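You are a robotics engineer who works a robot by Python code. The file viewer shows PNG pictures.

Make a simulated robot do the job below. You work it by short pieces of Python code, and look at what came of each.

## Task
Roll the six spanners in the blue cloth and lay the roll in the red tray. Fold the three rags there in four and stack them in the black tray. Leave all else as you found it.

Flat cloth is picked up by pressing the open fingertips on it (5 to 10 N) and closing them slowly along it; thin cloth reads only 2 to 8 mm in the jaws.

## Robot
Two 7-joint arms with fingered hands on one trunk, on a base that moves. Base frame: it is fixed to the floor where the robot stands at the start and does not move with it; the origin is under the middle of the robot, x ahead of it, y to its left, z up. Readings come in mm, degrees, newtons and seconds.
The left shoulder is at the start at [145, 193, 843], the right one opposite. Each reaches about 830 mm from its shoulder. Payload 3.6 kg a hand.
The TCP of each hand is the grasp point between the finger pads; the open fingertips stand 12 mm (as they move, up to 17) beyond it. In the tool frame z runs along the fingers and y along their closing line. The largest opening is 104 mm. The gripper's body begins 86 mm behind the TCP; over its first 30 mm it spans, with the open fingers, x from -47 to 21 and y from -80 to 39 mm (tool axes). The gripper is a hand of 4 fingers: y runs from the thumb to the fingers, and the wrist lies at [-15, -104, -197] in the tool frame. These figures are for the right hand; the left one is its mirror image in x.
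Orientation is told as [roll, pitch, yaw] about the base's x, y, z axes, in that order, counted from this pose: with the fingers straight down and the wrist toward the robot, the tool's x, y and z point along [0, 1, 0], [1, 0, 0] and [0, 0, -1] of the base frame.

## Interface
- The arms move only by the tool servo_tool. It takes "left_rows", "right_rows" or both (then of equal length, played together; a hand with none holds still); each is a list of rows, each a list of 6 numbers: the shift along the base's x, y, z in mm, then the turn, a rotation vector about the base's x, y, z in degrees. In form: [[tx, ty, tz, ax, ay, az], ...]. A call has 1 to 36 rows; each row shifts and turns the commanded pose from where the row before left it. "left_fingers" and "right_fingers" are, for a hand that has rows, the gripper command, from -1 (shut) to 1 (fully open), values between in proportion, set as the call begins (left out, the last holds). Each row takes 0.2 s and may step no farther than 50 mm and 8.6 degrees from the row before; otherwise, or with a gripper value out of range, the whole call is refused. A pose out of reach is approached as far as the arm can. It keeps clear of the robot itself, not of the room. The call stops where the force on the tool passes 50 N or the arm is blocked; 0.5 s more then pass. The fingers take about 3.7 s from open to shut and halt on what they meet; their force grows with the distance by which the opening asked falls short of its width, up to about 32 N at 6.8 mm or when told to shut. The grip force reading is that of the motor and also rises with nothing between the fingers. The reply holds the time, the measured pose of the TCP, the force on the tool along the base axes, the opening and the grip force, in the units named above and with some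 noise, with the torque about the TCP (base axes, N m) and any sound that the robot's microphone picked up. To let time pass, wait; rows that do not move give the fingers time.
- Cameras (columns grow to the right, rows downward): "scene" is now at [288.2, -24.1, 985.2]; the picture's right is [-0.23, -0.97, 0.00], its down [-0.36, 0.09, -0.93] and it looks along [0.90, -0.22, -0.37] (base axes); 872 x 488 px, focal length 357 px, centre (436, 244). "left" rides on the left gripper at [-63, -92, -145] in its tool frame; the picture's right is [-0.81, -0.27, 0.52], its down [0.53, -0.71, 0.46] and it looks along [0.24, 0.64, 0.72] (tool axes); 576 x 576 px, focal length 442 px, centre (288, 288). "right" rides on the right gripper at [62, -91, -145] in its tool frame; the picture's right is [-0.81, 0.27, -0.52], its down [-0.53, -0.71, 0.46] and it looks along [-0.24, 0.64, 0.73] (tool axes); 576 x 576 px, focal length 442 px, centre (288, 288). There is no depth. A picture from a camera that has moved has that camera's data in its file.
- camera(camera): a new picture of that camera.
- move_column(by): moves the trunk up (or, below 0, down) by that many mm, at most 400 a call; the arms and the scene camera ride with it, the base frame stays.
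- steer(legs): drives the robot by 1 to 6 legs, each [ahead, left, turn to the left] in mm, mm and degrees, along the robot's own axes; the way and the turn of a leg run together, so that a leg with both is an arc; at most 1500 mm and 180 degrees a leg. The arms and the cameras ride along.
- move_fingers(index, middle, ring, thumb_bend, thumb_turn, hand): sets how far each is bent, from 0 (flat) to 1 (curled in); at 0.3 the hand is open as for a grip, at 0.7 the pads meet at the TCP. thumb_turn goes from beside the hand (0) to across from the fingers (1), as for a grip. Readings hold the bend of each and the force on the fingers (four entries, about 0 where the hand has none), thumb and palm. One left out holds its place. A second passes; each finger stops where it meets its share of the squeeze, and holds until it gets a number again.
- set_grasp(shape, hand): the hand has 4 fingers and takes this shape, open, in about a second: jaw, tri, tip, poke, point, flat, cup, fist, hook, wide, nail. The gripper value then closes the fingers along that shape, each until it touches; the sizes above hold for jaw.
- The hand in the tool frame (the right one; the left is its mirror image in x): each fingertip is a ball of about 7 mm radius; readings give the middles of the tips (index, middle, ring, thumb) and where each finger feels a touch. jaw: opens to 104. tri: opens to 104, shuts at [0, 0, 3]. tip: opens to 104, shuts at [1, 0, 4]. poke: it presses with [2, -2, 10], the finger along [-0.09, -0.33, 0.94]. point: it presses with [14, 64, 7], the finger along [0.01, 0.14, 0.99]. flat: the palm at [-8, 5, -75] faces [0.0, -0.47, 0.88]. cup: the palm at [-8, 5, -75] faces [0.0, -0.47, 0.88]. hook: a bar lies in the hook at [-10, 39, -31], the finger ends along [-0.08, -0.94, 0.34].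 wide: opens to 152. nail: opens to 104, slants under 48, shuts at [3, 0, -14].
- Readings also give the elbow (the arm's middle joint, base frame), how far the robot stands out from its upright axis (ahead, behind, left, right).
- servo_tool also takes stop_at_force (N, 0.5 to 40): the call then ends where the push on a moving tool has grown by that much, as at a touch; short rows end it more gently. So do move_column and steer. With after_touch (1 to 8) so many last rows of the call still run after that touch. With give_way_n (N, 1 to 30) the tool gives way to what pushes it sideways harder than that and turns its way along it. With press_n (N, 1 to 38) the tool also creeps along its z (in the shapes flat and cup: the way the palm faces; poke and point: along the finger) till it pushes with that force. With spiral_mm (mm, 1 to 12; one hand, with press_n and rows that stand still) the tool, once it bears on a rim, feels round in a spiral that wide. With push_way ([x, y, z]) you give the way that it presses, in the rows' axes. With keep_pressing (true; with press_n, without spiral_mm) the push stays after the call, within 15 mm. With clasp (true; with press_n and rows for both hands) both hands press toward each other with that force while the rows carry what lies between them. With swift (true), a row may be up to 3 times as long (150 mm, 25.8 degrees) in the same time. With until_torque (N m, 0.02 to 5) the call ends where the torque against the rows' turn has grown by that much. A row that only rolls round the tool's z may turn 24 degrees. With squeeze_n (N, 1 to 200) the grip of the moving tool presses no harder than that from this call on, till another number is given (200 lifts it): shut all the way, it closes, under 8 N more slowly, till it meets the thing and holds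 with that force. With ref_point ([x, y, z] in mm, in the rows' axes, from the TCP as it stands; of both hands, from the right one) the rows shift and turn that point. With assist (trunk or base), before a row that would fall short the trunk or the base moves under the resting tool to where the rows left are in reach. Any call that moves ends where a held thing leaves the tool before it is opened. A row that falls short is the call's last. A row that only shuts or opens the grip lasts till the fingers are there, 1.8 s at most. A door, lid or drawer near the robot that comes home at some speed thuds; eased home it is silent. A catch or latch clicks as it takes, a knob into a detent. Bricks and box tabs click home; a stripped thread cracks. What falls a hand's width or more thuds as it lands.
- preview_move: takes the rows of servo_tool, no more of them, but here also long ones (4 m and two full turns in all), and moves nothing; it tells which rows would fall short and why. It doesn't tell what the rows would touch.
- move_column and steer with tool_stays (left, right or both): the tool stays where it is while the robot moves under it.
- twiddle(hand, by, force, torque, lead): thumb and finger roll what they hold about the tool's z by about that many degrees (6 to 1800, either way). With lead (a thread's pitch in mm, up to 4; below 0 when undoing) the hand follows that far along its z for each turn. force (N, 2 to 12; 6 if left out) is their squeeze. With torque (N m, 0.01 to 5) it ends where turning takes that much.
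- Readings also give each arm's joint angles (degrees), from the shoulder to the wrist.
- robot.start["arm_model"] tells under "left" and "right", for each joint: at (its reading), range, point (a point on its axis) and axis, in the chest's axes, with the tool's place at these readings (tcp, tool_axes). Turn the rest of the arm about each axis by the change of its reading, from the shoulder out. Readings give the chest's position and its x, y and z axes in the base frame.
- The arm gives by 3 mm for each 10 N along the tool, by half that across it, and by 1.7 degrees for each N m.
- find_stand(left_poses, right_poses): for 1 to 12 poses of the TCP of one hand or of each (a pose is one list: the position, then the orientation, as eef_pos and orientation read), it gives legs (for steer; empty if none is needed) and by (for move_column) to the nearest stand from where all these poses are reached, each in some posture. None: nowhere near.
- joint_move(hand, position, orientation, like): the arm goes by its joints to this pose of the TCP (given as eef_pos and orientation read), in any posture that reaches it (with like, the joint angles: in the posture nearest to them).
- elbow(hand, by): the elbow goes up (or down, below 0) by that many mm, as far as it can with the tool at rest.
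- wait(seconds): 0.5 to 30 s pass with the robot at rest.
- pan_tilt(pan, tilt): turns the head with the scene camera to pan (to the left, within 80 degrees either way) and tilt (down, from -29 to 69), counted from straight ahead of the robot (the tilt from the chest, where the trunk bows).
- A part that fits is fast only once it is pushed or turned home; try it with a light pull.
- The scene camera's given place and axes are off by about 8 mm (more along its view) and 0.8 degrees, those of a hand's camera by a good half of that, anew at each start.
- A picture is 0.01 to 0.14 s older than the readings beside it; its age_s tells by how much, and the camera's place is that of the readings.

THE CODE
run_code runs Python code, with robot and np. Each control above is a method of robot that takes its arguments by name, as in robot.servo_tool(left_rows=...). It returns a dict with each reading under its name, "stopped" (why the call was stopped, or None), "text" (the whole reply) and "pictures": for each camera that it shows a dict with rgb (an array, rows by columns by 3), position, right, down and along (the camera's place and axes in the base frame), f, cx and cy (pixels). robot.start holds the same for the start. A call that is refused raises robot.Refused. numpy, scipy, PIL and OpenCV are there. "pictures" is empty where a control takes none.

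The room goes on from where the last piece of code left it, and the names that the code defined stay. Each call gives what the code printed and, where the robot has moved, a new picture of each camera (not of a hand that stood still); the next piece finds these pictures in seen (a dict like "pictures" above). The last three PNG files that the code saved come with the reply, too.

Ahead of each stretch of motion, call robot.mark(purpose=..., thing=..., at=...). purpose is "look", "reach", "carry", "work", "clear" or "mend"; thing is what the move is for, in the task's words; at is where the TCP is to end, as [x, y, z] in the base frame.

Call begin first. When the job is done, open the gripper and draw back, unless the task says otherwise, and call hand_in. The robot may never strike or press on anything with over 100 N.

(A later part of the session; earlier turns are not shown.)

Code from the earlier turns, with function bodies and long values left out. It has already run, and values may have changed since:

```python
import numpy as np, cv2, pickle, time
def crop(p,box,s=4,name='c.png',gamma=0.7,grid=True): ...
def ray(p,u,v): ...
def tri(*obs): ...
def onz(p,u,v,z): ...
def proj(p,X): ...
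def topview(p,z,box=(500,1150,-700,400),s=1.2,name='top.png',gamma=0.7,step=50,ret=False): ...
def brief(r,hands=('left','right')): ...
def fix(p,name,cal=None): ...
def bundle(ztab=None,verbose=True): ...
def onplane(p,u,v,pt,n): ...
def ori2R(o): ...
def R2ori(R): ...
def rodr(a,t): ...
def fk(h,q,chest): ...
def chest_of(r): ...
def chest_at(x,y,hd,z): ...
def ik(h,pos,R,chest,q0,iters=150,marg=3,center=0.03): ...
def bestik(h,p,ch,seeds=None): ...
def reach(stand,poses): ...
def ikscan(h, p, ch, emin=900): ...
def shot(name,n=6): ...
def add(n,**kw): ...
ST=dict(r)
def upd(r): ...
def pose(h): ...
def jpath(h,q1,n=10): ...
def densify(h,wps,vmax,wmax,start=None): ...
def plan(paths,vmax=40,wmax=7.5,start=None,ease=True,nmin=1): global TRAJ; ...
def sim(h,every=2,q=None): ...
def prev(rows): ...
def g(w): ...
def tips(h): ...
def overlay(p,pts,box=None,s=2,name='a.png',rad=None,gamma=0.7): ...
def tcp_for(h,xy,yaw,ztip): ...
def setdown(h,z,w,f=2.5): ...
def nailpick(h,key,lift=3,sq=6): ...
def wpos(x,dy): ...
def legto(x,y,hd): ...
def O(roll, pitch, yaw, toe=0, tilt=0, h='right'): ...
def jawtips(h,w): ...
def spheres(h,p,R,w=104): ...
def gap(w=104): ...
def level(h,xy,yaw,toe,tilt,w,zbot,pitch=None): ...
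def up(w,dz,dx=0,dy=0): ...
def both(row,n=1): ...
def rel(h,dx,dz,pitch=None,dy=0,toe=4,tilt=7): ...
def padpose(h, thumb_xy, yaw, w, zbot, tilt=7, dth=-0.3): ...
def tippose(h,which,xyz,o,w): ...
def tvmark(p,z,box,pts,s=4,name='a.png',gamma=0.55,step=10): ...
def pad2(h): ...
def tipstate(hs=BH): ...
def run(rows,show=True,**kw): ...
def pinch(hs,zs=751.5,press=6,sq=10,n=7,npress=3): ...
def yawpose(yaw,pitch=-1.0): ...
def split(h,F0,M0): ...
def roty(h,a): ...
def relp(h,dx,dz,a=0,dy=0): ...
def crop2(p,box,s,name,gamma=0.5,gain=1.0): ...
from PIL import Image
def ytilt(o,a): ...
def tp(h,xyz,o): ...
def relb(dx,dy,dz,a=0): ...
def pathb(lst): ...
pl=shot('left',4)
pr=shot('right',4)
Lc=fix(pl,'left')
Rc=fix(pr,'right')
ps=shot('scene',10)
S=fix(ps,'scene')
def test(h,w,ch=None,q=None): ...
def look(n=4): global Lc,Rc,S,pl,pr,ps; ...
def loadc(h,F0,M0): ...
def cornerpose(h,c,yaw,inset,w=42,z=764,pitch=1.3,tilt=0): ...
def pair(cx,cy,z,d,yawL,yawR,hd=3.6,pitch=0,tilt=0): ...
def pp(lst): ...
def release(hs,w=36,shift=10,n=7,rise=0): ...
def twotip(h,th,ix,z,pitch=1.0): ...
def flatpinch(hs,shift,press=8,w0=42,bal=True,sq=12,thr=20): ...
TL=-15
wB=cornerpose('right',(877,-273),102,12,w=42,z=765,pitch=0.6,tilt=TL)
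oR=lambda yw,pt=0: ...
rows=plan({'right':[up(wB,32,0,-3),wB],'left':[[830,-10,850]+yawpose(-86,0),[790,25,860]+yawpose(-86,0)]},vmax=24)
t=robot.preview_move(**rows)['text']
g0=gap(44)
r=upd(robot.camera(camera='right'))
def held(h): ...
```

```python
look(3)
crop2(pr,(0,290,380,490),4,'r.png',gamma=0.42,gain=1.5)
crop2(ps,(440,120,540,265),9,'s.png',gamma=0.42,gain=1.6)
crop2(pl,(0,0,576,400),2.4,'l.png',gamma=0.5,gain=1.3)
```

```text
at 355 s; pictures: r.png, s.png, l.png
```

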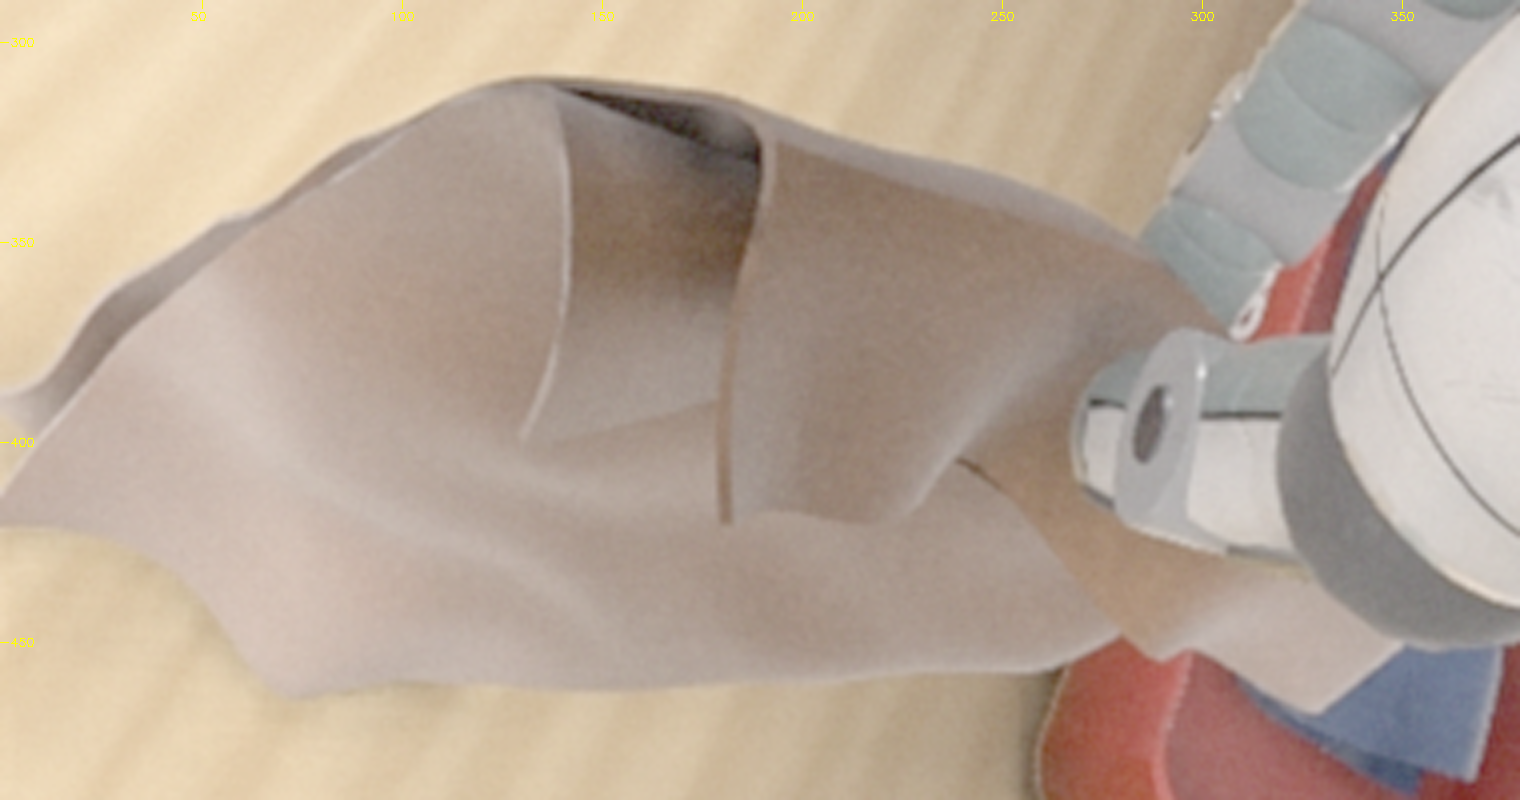

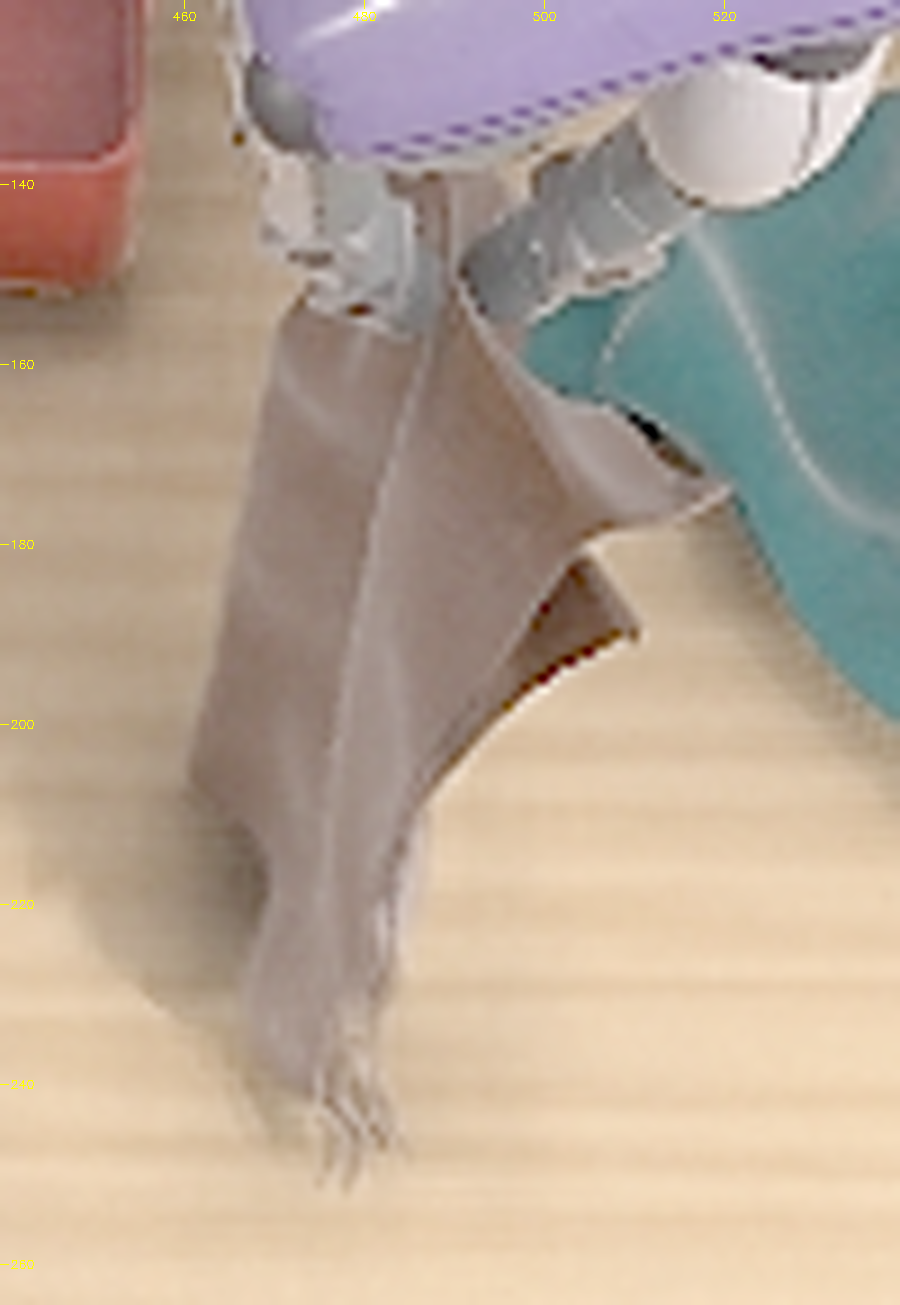

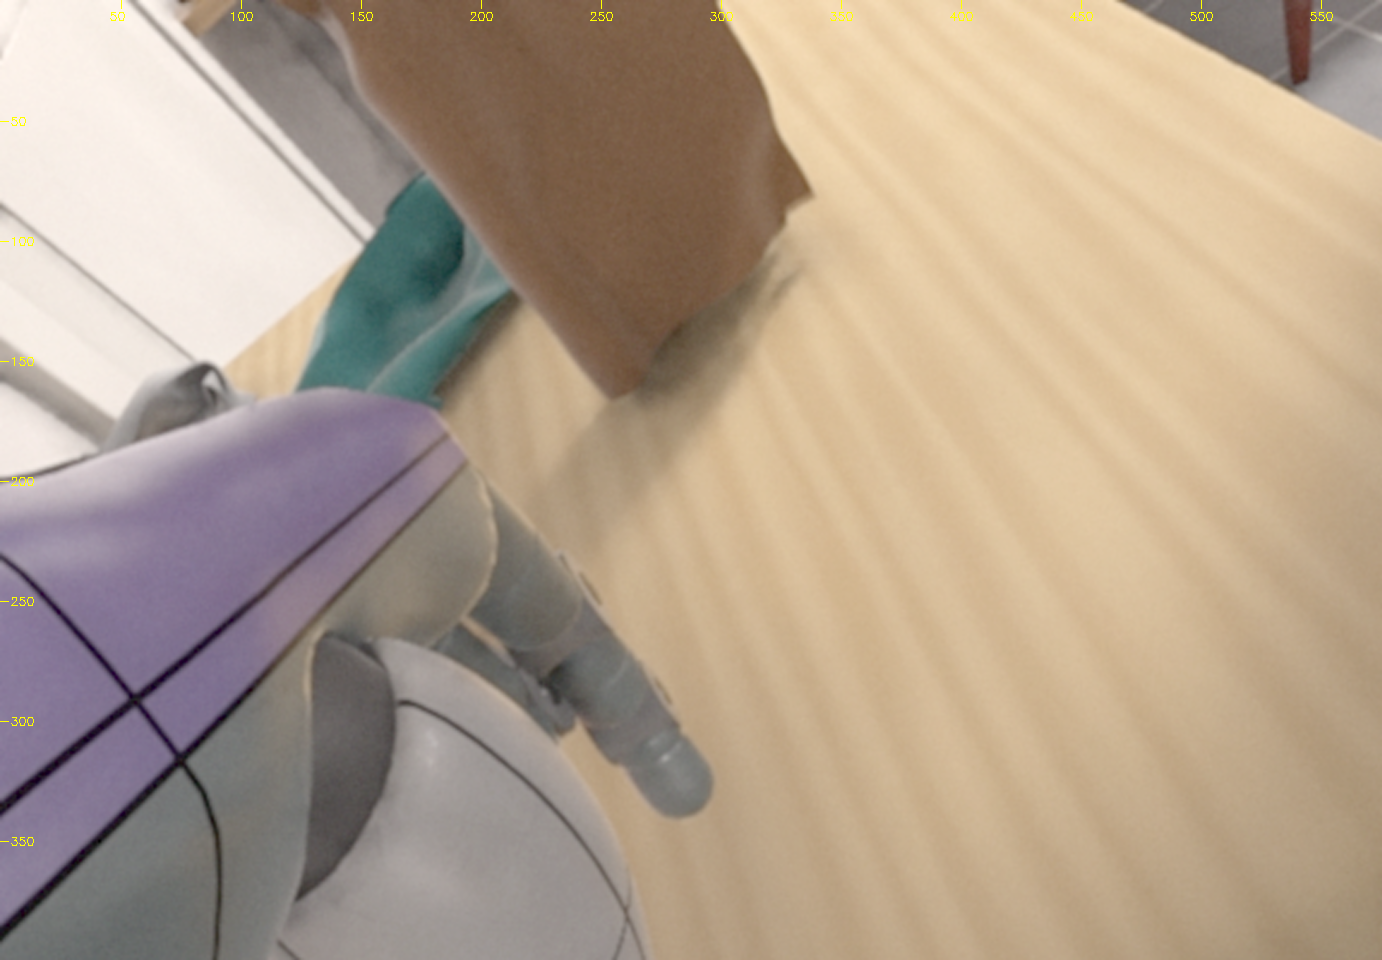

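```python
print(tri((Lc,256,166),(S,461,206),(Rc,72,463)));print(tri((Lc,338,81),(S,478,250),(Rc,0,418)))
rows=plan({'right':[[772,-268,958]+oR(93.6),[772,-215,915]+oR(93.6),[770,-160,868]+oR(93.6),[768,-112,838]+oR(93.6)],'left':[[785,45,865]+yawpose(-86,0),[780,60,870]+yawpose(-86,0),[776,72,872]+yawpose(-86,0),[772,80,874]+yawpose(-86,0)]},vmax=20)
t=robot.preview_move(**rows)['text'];print(t[:100]);g0=gap(44)
if 'every row' in t and g0>10:
    robot.mark(purpose='work',thing='the brown rag (second fold)',at=[768,-112,838])
    run(rows);tipstate(['right'])
```

```text
(array([ 811.2, -284.7,  737.7]), [14.2, 23.5, 30.8])
(array([ 718.1, -304.1,  757.5]), [7.6, 8.1, 10.2])
every row is in reach
left fingertips at the last pose, as now bent (base frame): [[774.0, 52.0, 871
min gap between hands 96 mm at row 12, end 96
stopped: None clock 357.3
  right pos [768.1, -111.8, 838.1] ori [-15.2, 0.1, 93.5] F [0.4, 0.0, -0.5] w 2.5 gf 4.7 ff [0.0, 0.0, 0.0, 0.0, 0.0, 0.0] q [46.4, 13.1, -60.3, 85.7, 46.7, -55.0, -42.6]
  left pos [772.3, 80.3, 874.6] ori [0.0, 0.2, -85.8] F [-0.6, 0.1, 0.3] w 42.0 gf 0.0 ff [0.0, 0.0, 0.0, 0.0, 0.0, 0.0] q [57.7, 54.3, -60.1, 72.2, 107.2, -69.1, -87.7]
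   right w 2.5 gf 4.7 d 15.6 [1.1 7.3 3.7] [-1.2 -8.1  3.1] z [834.2 835.4] F [0.4, 0.0, -0.5]
at 357 s; pictures: scene, right, left
```

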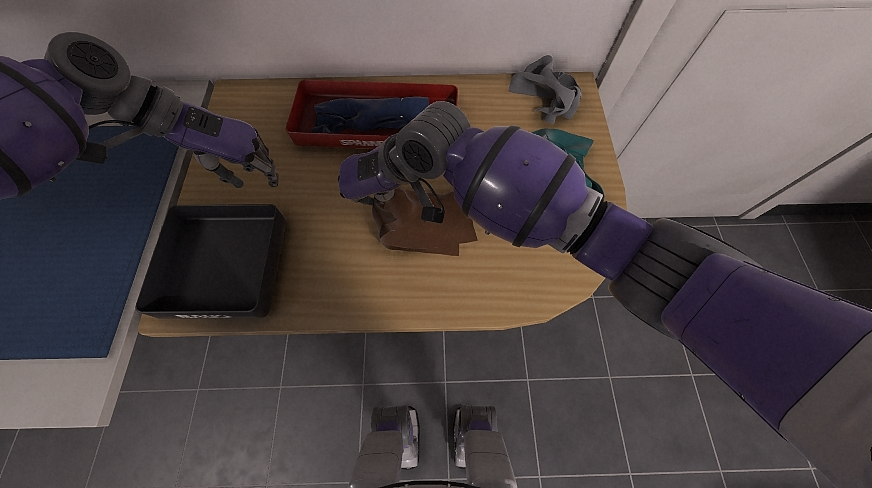

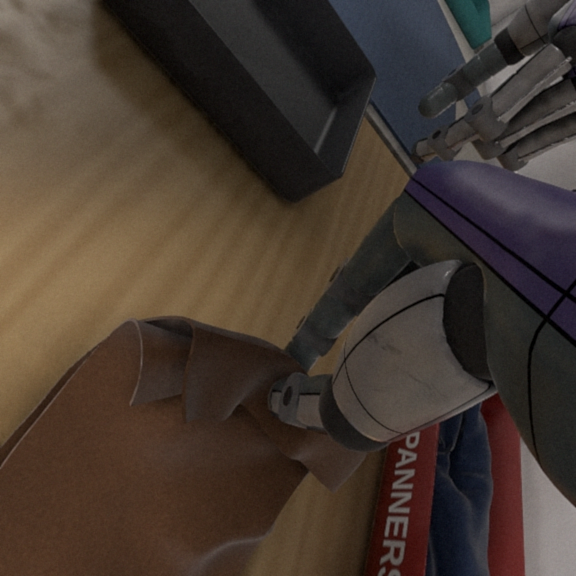

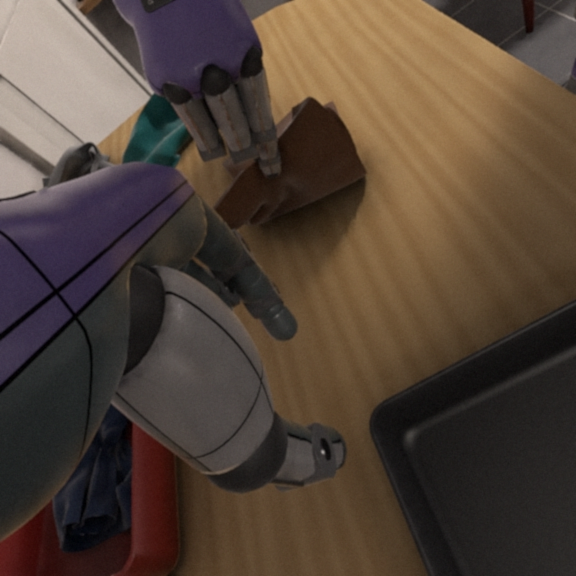

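```python
look(4)
topview(S,752,(680,880,-320,-60),s=4.5,name='a.png',step=10,gamma=0.42)
crop2(ps,(360,175,500,270),9,'s.png',gamma=0.42,gain=1.6)
crop2(pr,(0,290,390,576),3.4,'r.png',gamma=0.42,gain=1.6)
```

```text
at 357 s; pictures: a.png, s.png, r.png
```

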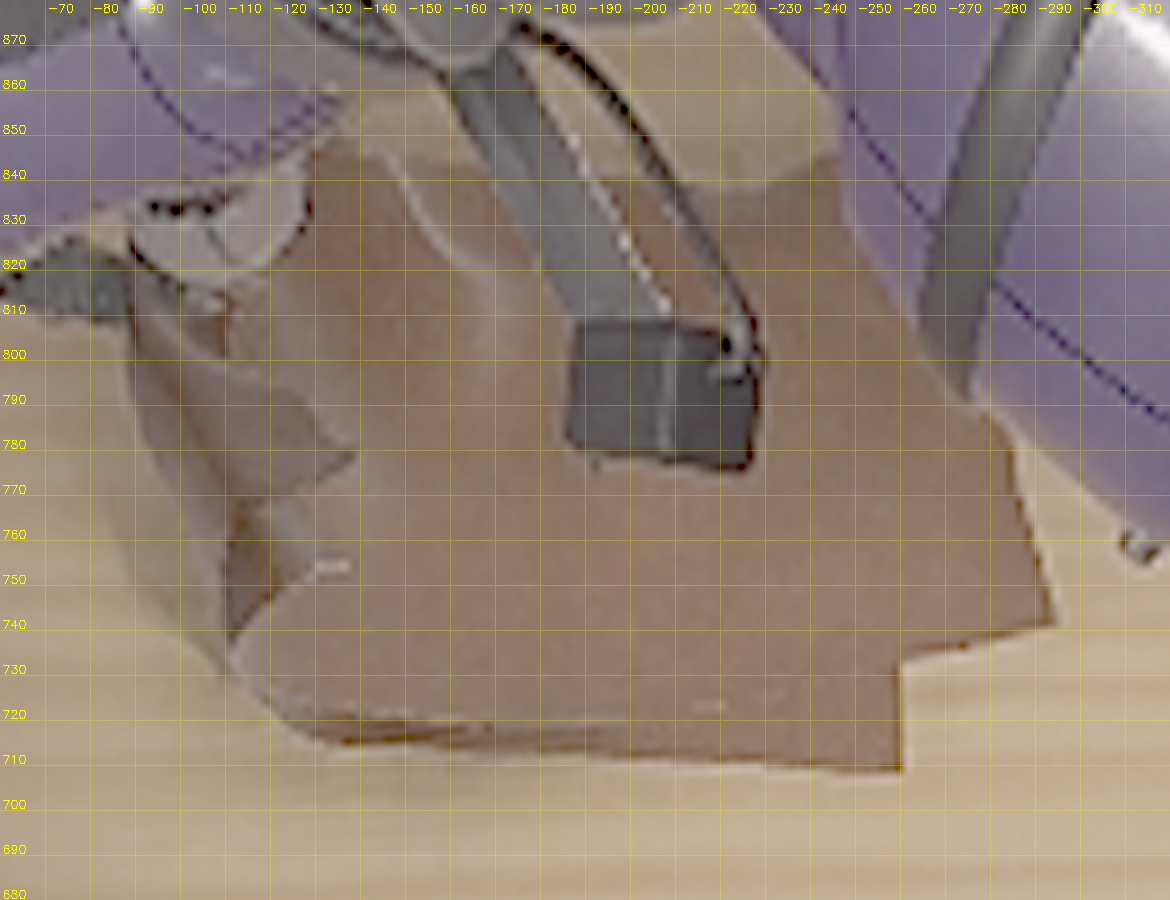

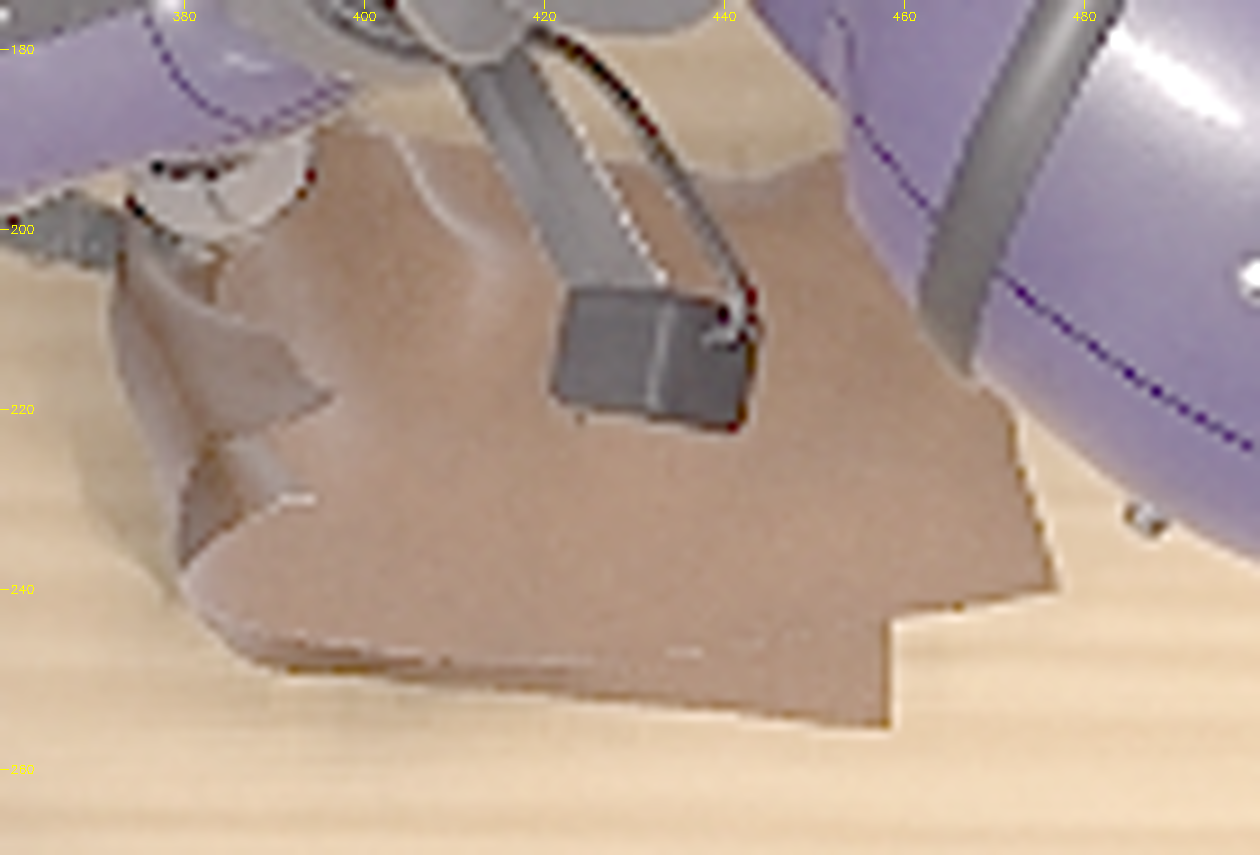

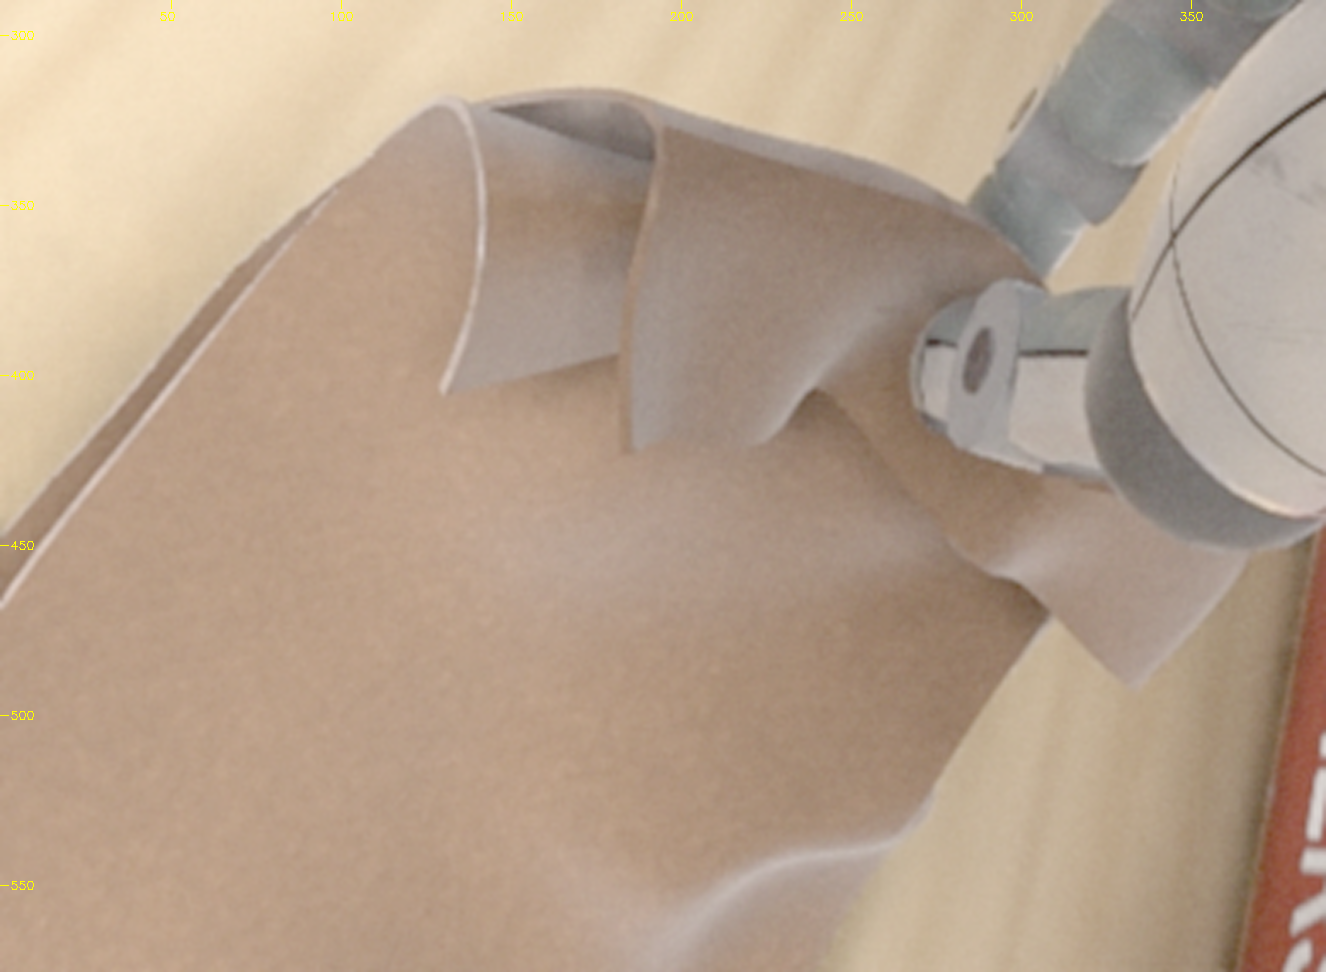

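```python
rows=plan({'right':[[763,-66,838]+oR(93.6)]},vmax=12)
g0=gap(44)
if g0>10:
    robot.mark(purpose='work',thing='the brown rag (second fold)',at=[763,-66,838])
    run(rows)
    look(3)
    topview(S,752,(680,880,-300,-20),s=4.5,name='a.png',step=10,gamma=0.42)
```

```text
min gap between hands 52 mm at row 5, end 52
stopped: None clock 358.8
  right pos [763.1, -65.8, 838.1] ori [-15.1, 0.1, 94.0] F [0.3, 0.0, -0.7] w 2.5 gf 4.4 ff [0.0, 0.0, 0.0, 0.0, 0.0, 0.0] q [47.8, 5.8, -61.9, 79.6, 43.8, -54.6, -41.0]
at 359 s; pictures: scene, right, a.png
```

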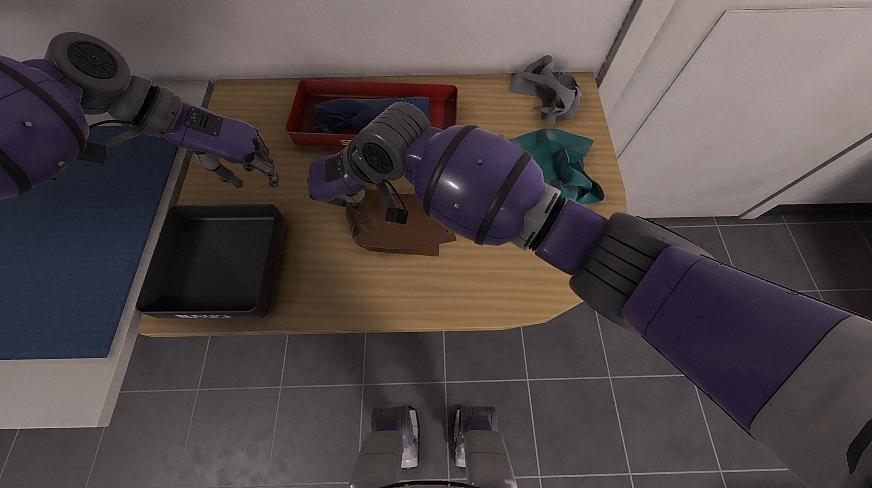

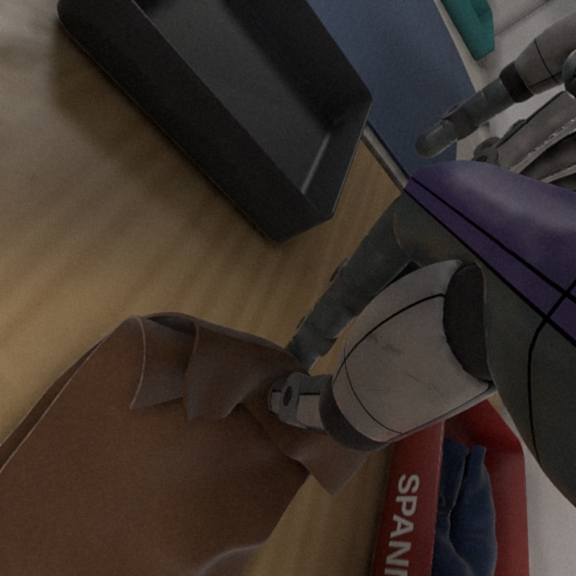

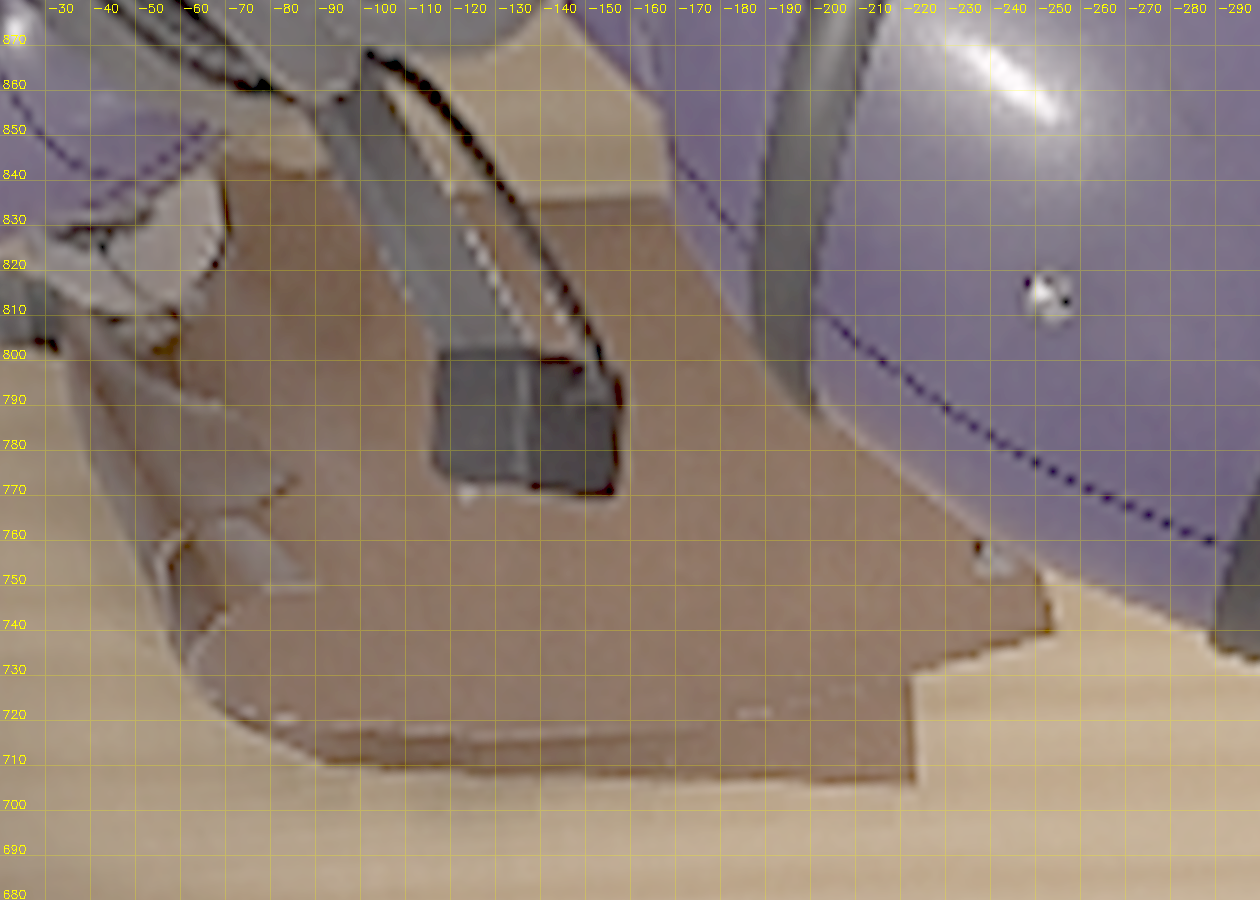

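```python
TL=-21
robot.mark(purpose='mend',thing='the brown rag (lay its hem down evenly)',at=[765,-45,838])
rows=plan({'right':[[764,-110,880]+O(0,0,93.6,0,-17,'right'),[765,-190,945]+O(0,0,93.6,0,-19,'right'),[765,-245,985]+oR(93.6)],'left':[[770,95,878]+yawpose(-86,0),[768,110,882]+yawpose(-86,0),[766,122,885]+yawpose(-86,0)]},vmax=22)
run(rows,show=False)
pic=fix(robot.camera(camera='left')['pictures']['left'],'left');pic2=fix(robot.camera(camera='scene')['pictures']['scene'],'scene')
rows=plan({'right':[[765,-232,958]+oR(93.6),[764,-205,940]+oR(93.6),[762,-145,932]+oR(93.6),[760,-95,890]+oR(93.6),[757,-45,840]+oR(93.6)]},vmax=17)
g0=gap(44)
if g0>10: run(rows)
look(3)
topview(S,752,(670,870,-280,0),s=4.5,name='a.png',step=10,gamma=0.42)
crop2(pic,(100,0,450,250),3,'l.png',gamma=0.5,gain=1.3)
```

```text
min gap between hands 74 mm at row 16, end 74
stopped: None clock 365.4
  right pos [756.6, -45.2, 840.1] ori [-21.1, 0.0, 93.2] F [0.3, 0.0, -0.8] w 0.2 gf 4.3 ff [0.0, 0.0, 0.1, 0.0, 0.0, 0.0] q [45.7, 4.1, -64.0, 81.9, 33.4, -52.0, -36.0]
at 366 s; pictures: scene, right, left, a.png, l.png
```

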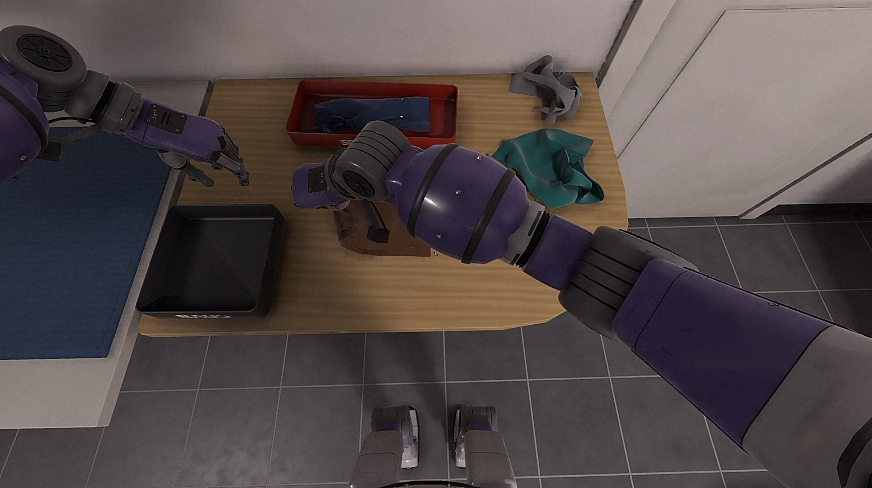

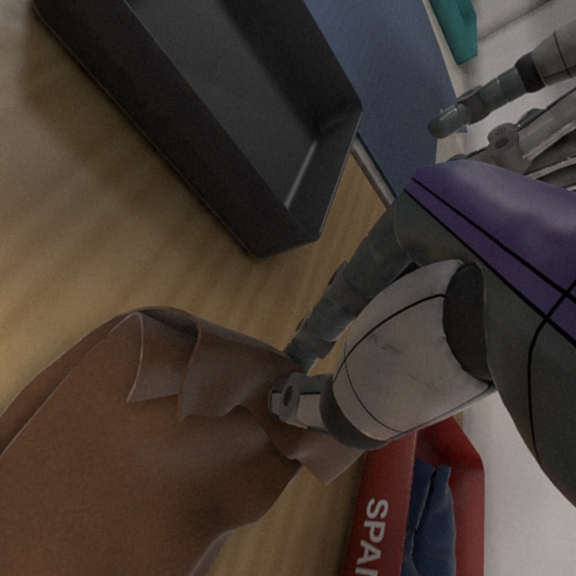

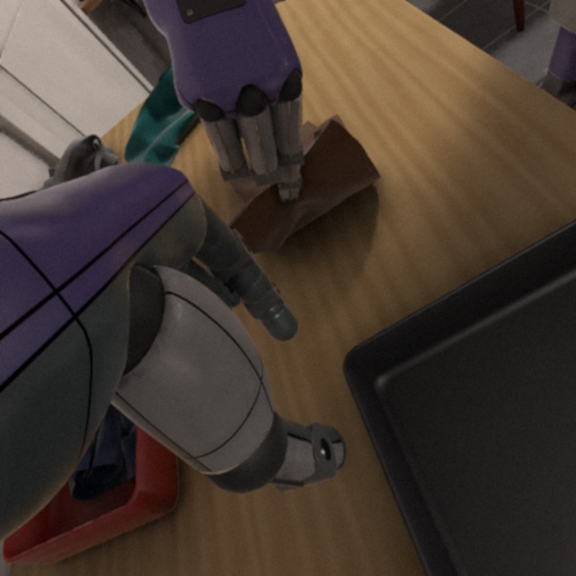

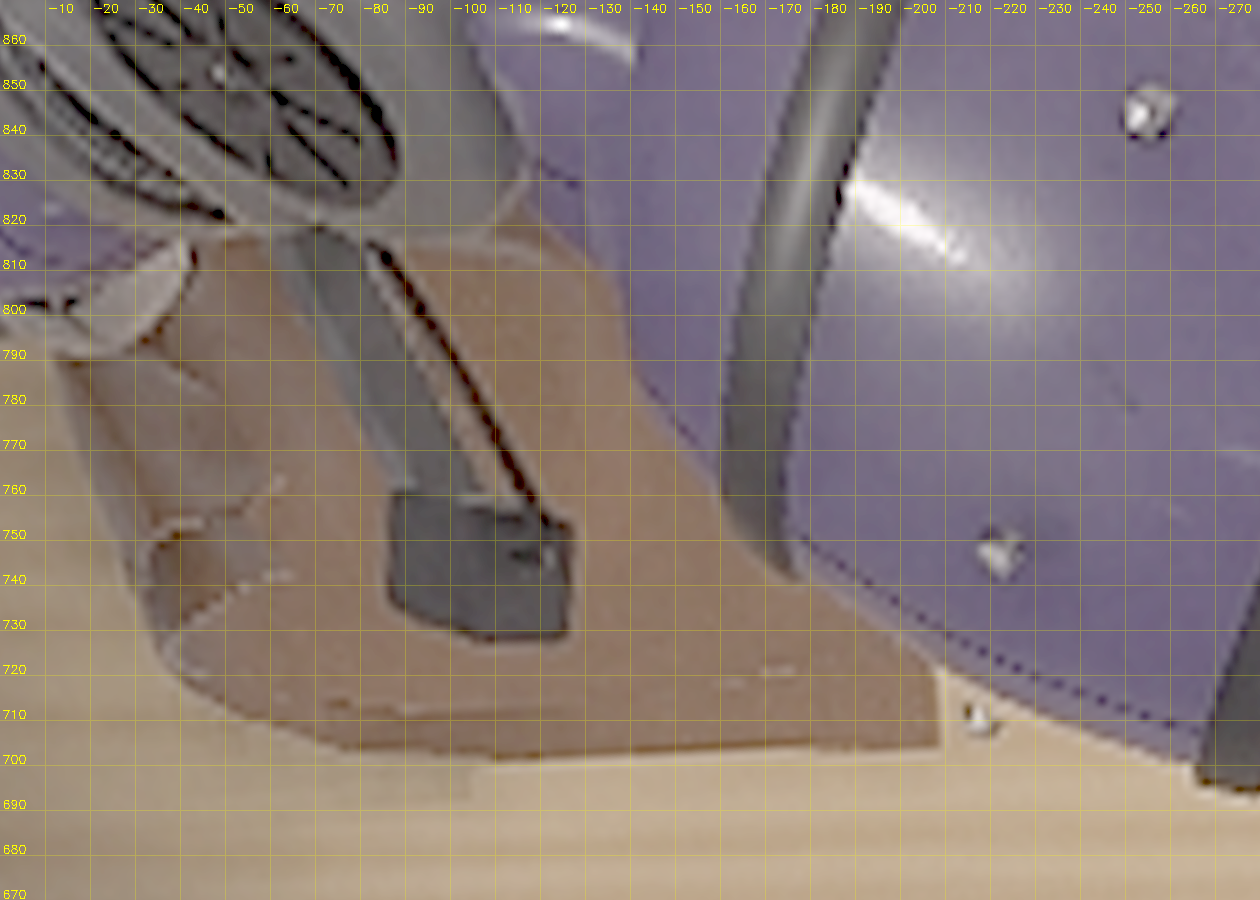

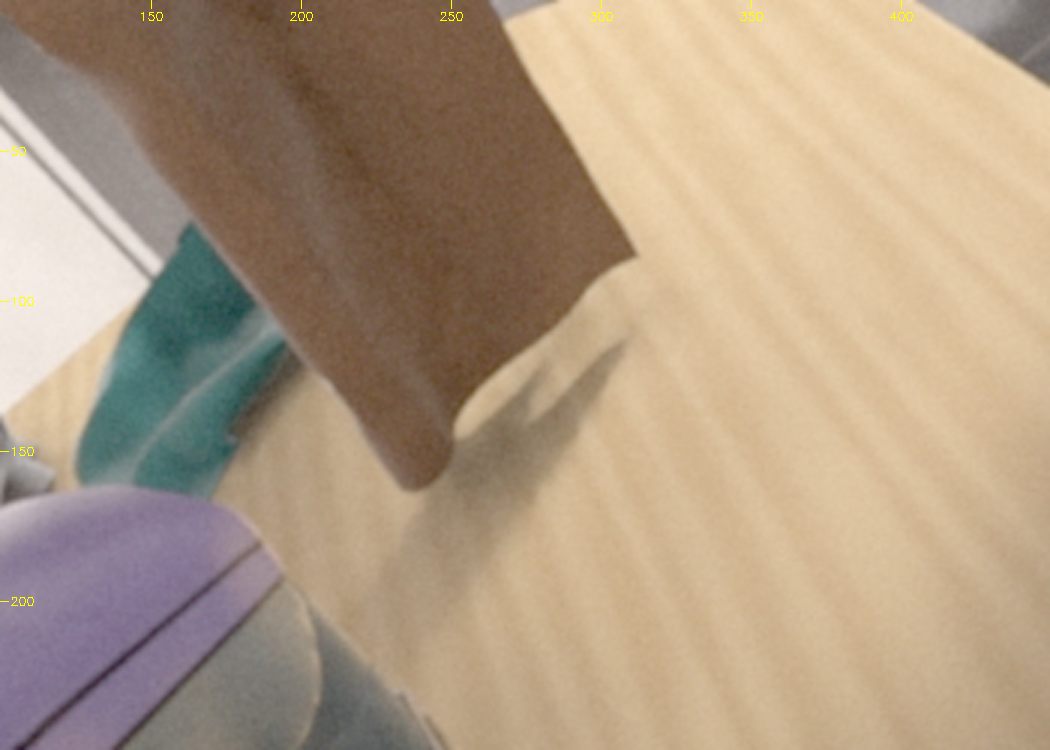

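```python
o2=lambda t: O(0,0,93.6,0,t,'right')
robot.mark(purpose='work',thing='the brown rag (second fold)',at=[762,-151,790])
run(plan({'right':[[758,-82,838]+o2(-20),[760,-126,824]+o2(-18),[762,-153,806]+o2(-15),[762,-152,790]+o2(-14)]},vmax=14),show=False);tipstate(['right'])
robot.mark(purpose='clear',thing='the folded brown rag',at=[760,-340,870])
release(['right'],40,20,6,2)
run(plan({'right':[[762,-185,825]+o2(-12),[765,-270,865]+O(0,0,80,0,-5,'right'),[775,-350,875]+O(0,0,66,0,0,'right')],'left':[[768,70,870]+yawpose(-86,0),[768,20,852]+yawpose(-86,0),[768,-25,835]+yawpose(-86,0)]},vmax=30),show=False)
look(4)
bx=(680,860,-270,-50)
ims=[topview(p,758,bx,s=3.4,name=None,step=10,gamma=0.4) for p in (Lc,Rc,S)]
Image.fromarray(np.vstack(ims)).save('a.png')
```

```text
right w 0.2 gf 4.2 d 15.0 [0.2 6.8 4.4] [-1.2 -8.1  3.1] z [786.2 787.7] F [0.2, -0.1, -0.7]
at 372 s; pictures: scene, right, left, a.png
```

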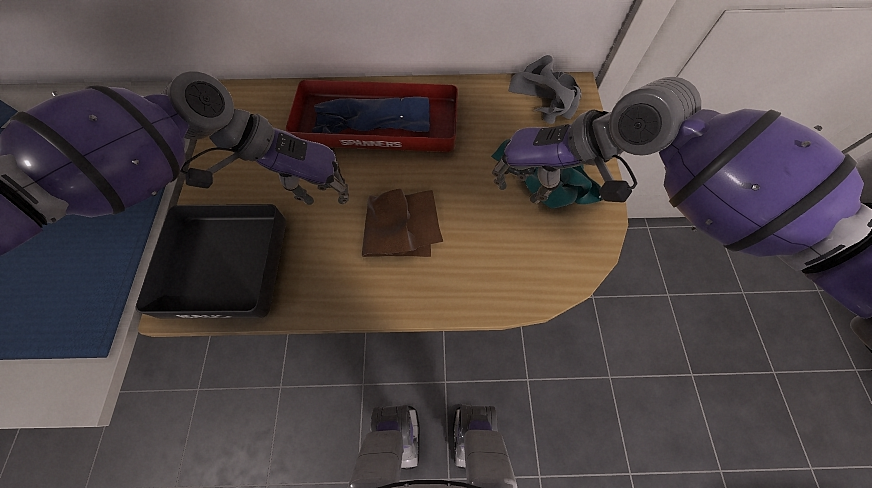

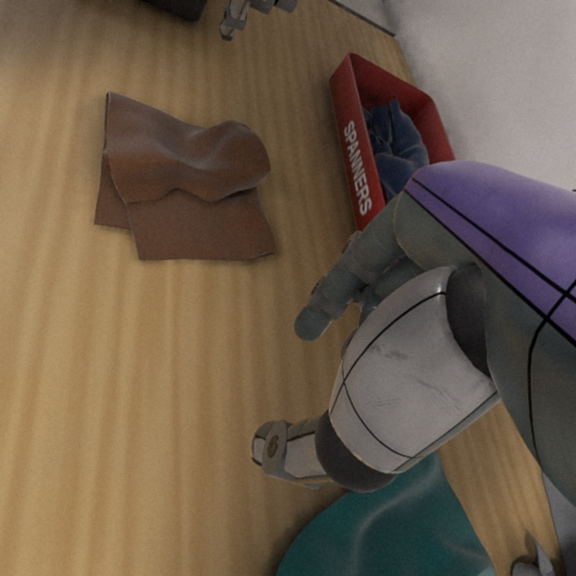

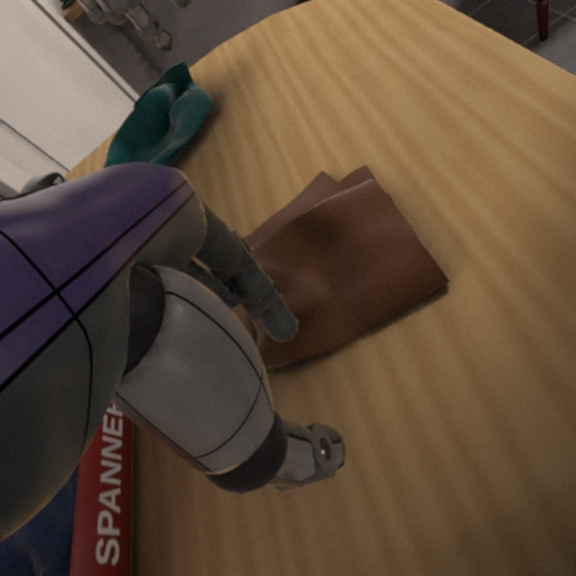

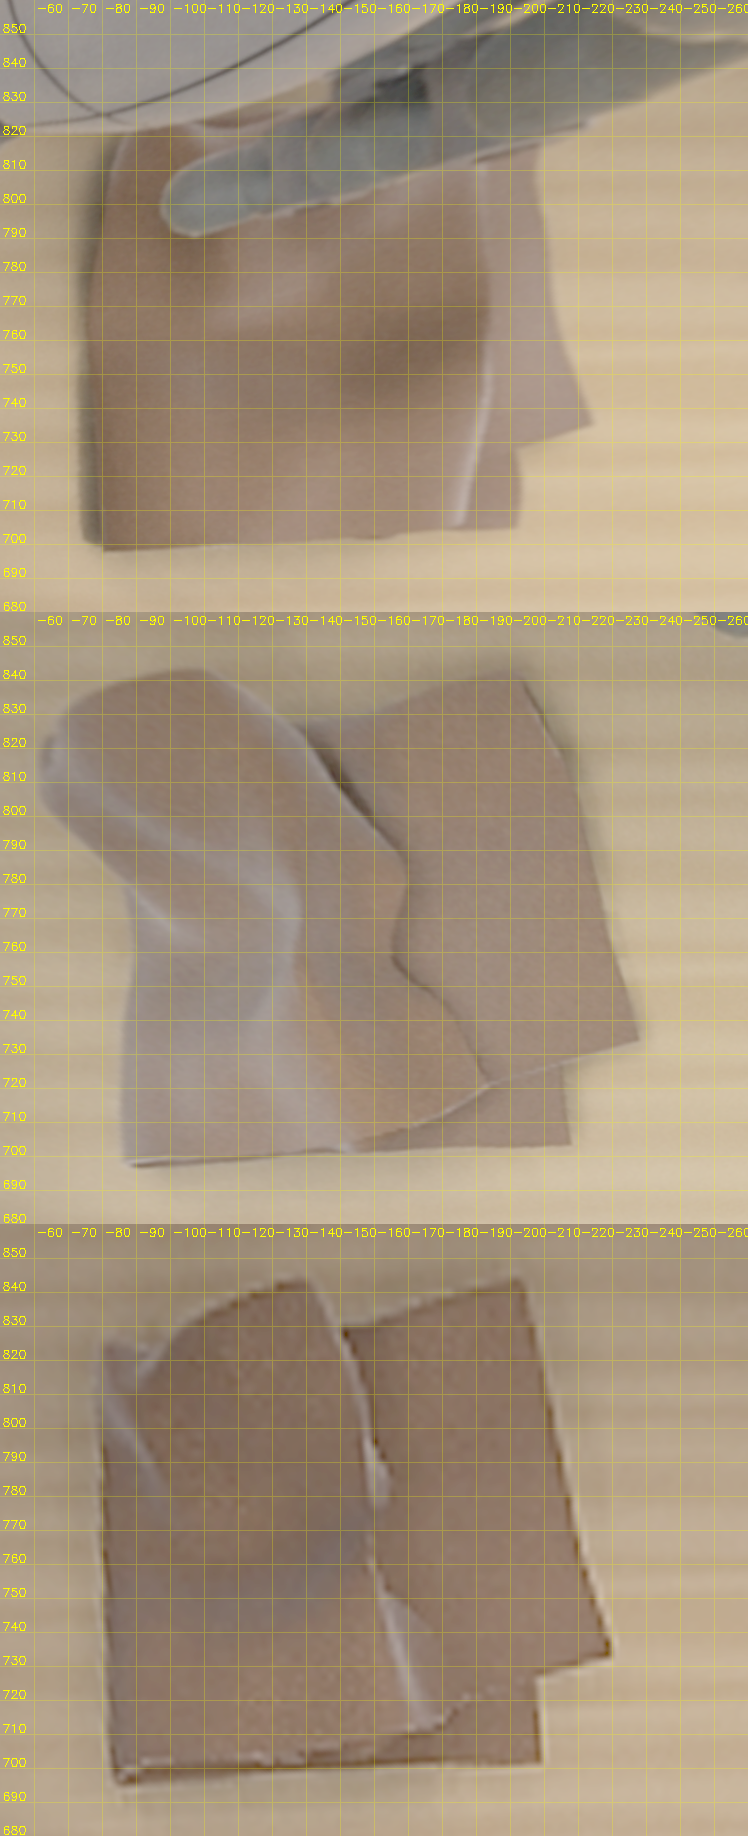

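```python
crop2(pr,(80,80,290,275),6.5,'r.png',gamma=0.42,gain=1.6)
crop2(ps,(350,178,455,268),12,'s.png',gamma=0.42,gain=1.7)
crop2(pl,(230,150,460,380),5,'l.png',gamma=0.42,gain=1.6)
print(tri((Rc,125,204),(S,416,249)));print(tri((Rc,250,135),(S,400,190)));print(tri((Rc,178,188),(S,407,227)))
```

```text
(array([ 722.9, -180.1,  739.4]), [0.7, 0.7])
(array([ 794.9, -151.2,  820.8]), [4.8, 4.8])
(array([ 759.8, -161.2,  753.8]), [0.9, 0.9])
at 372 s; pictures: r.png, s.png, l.png
```

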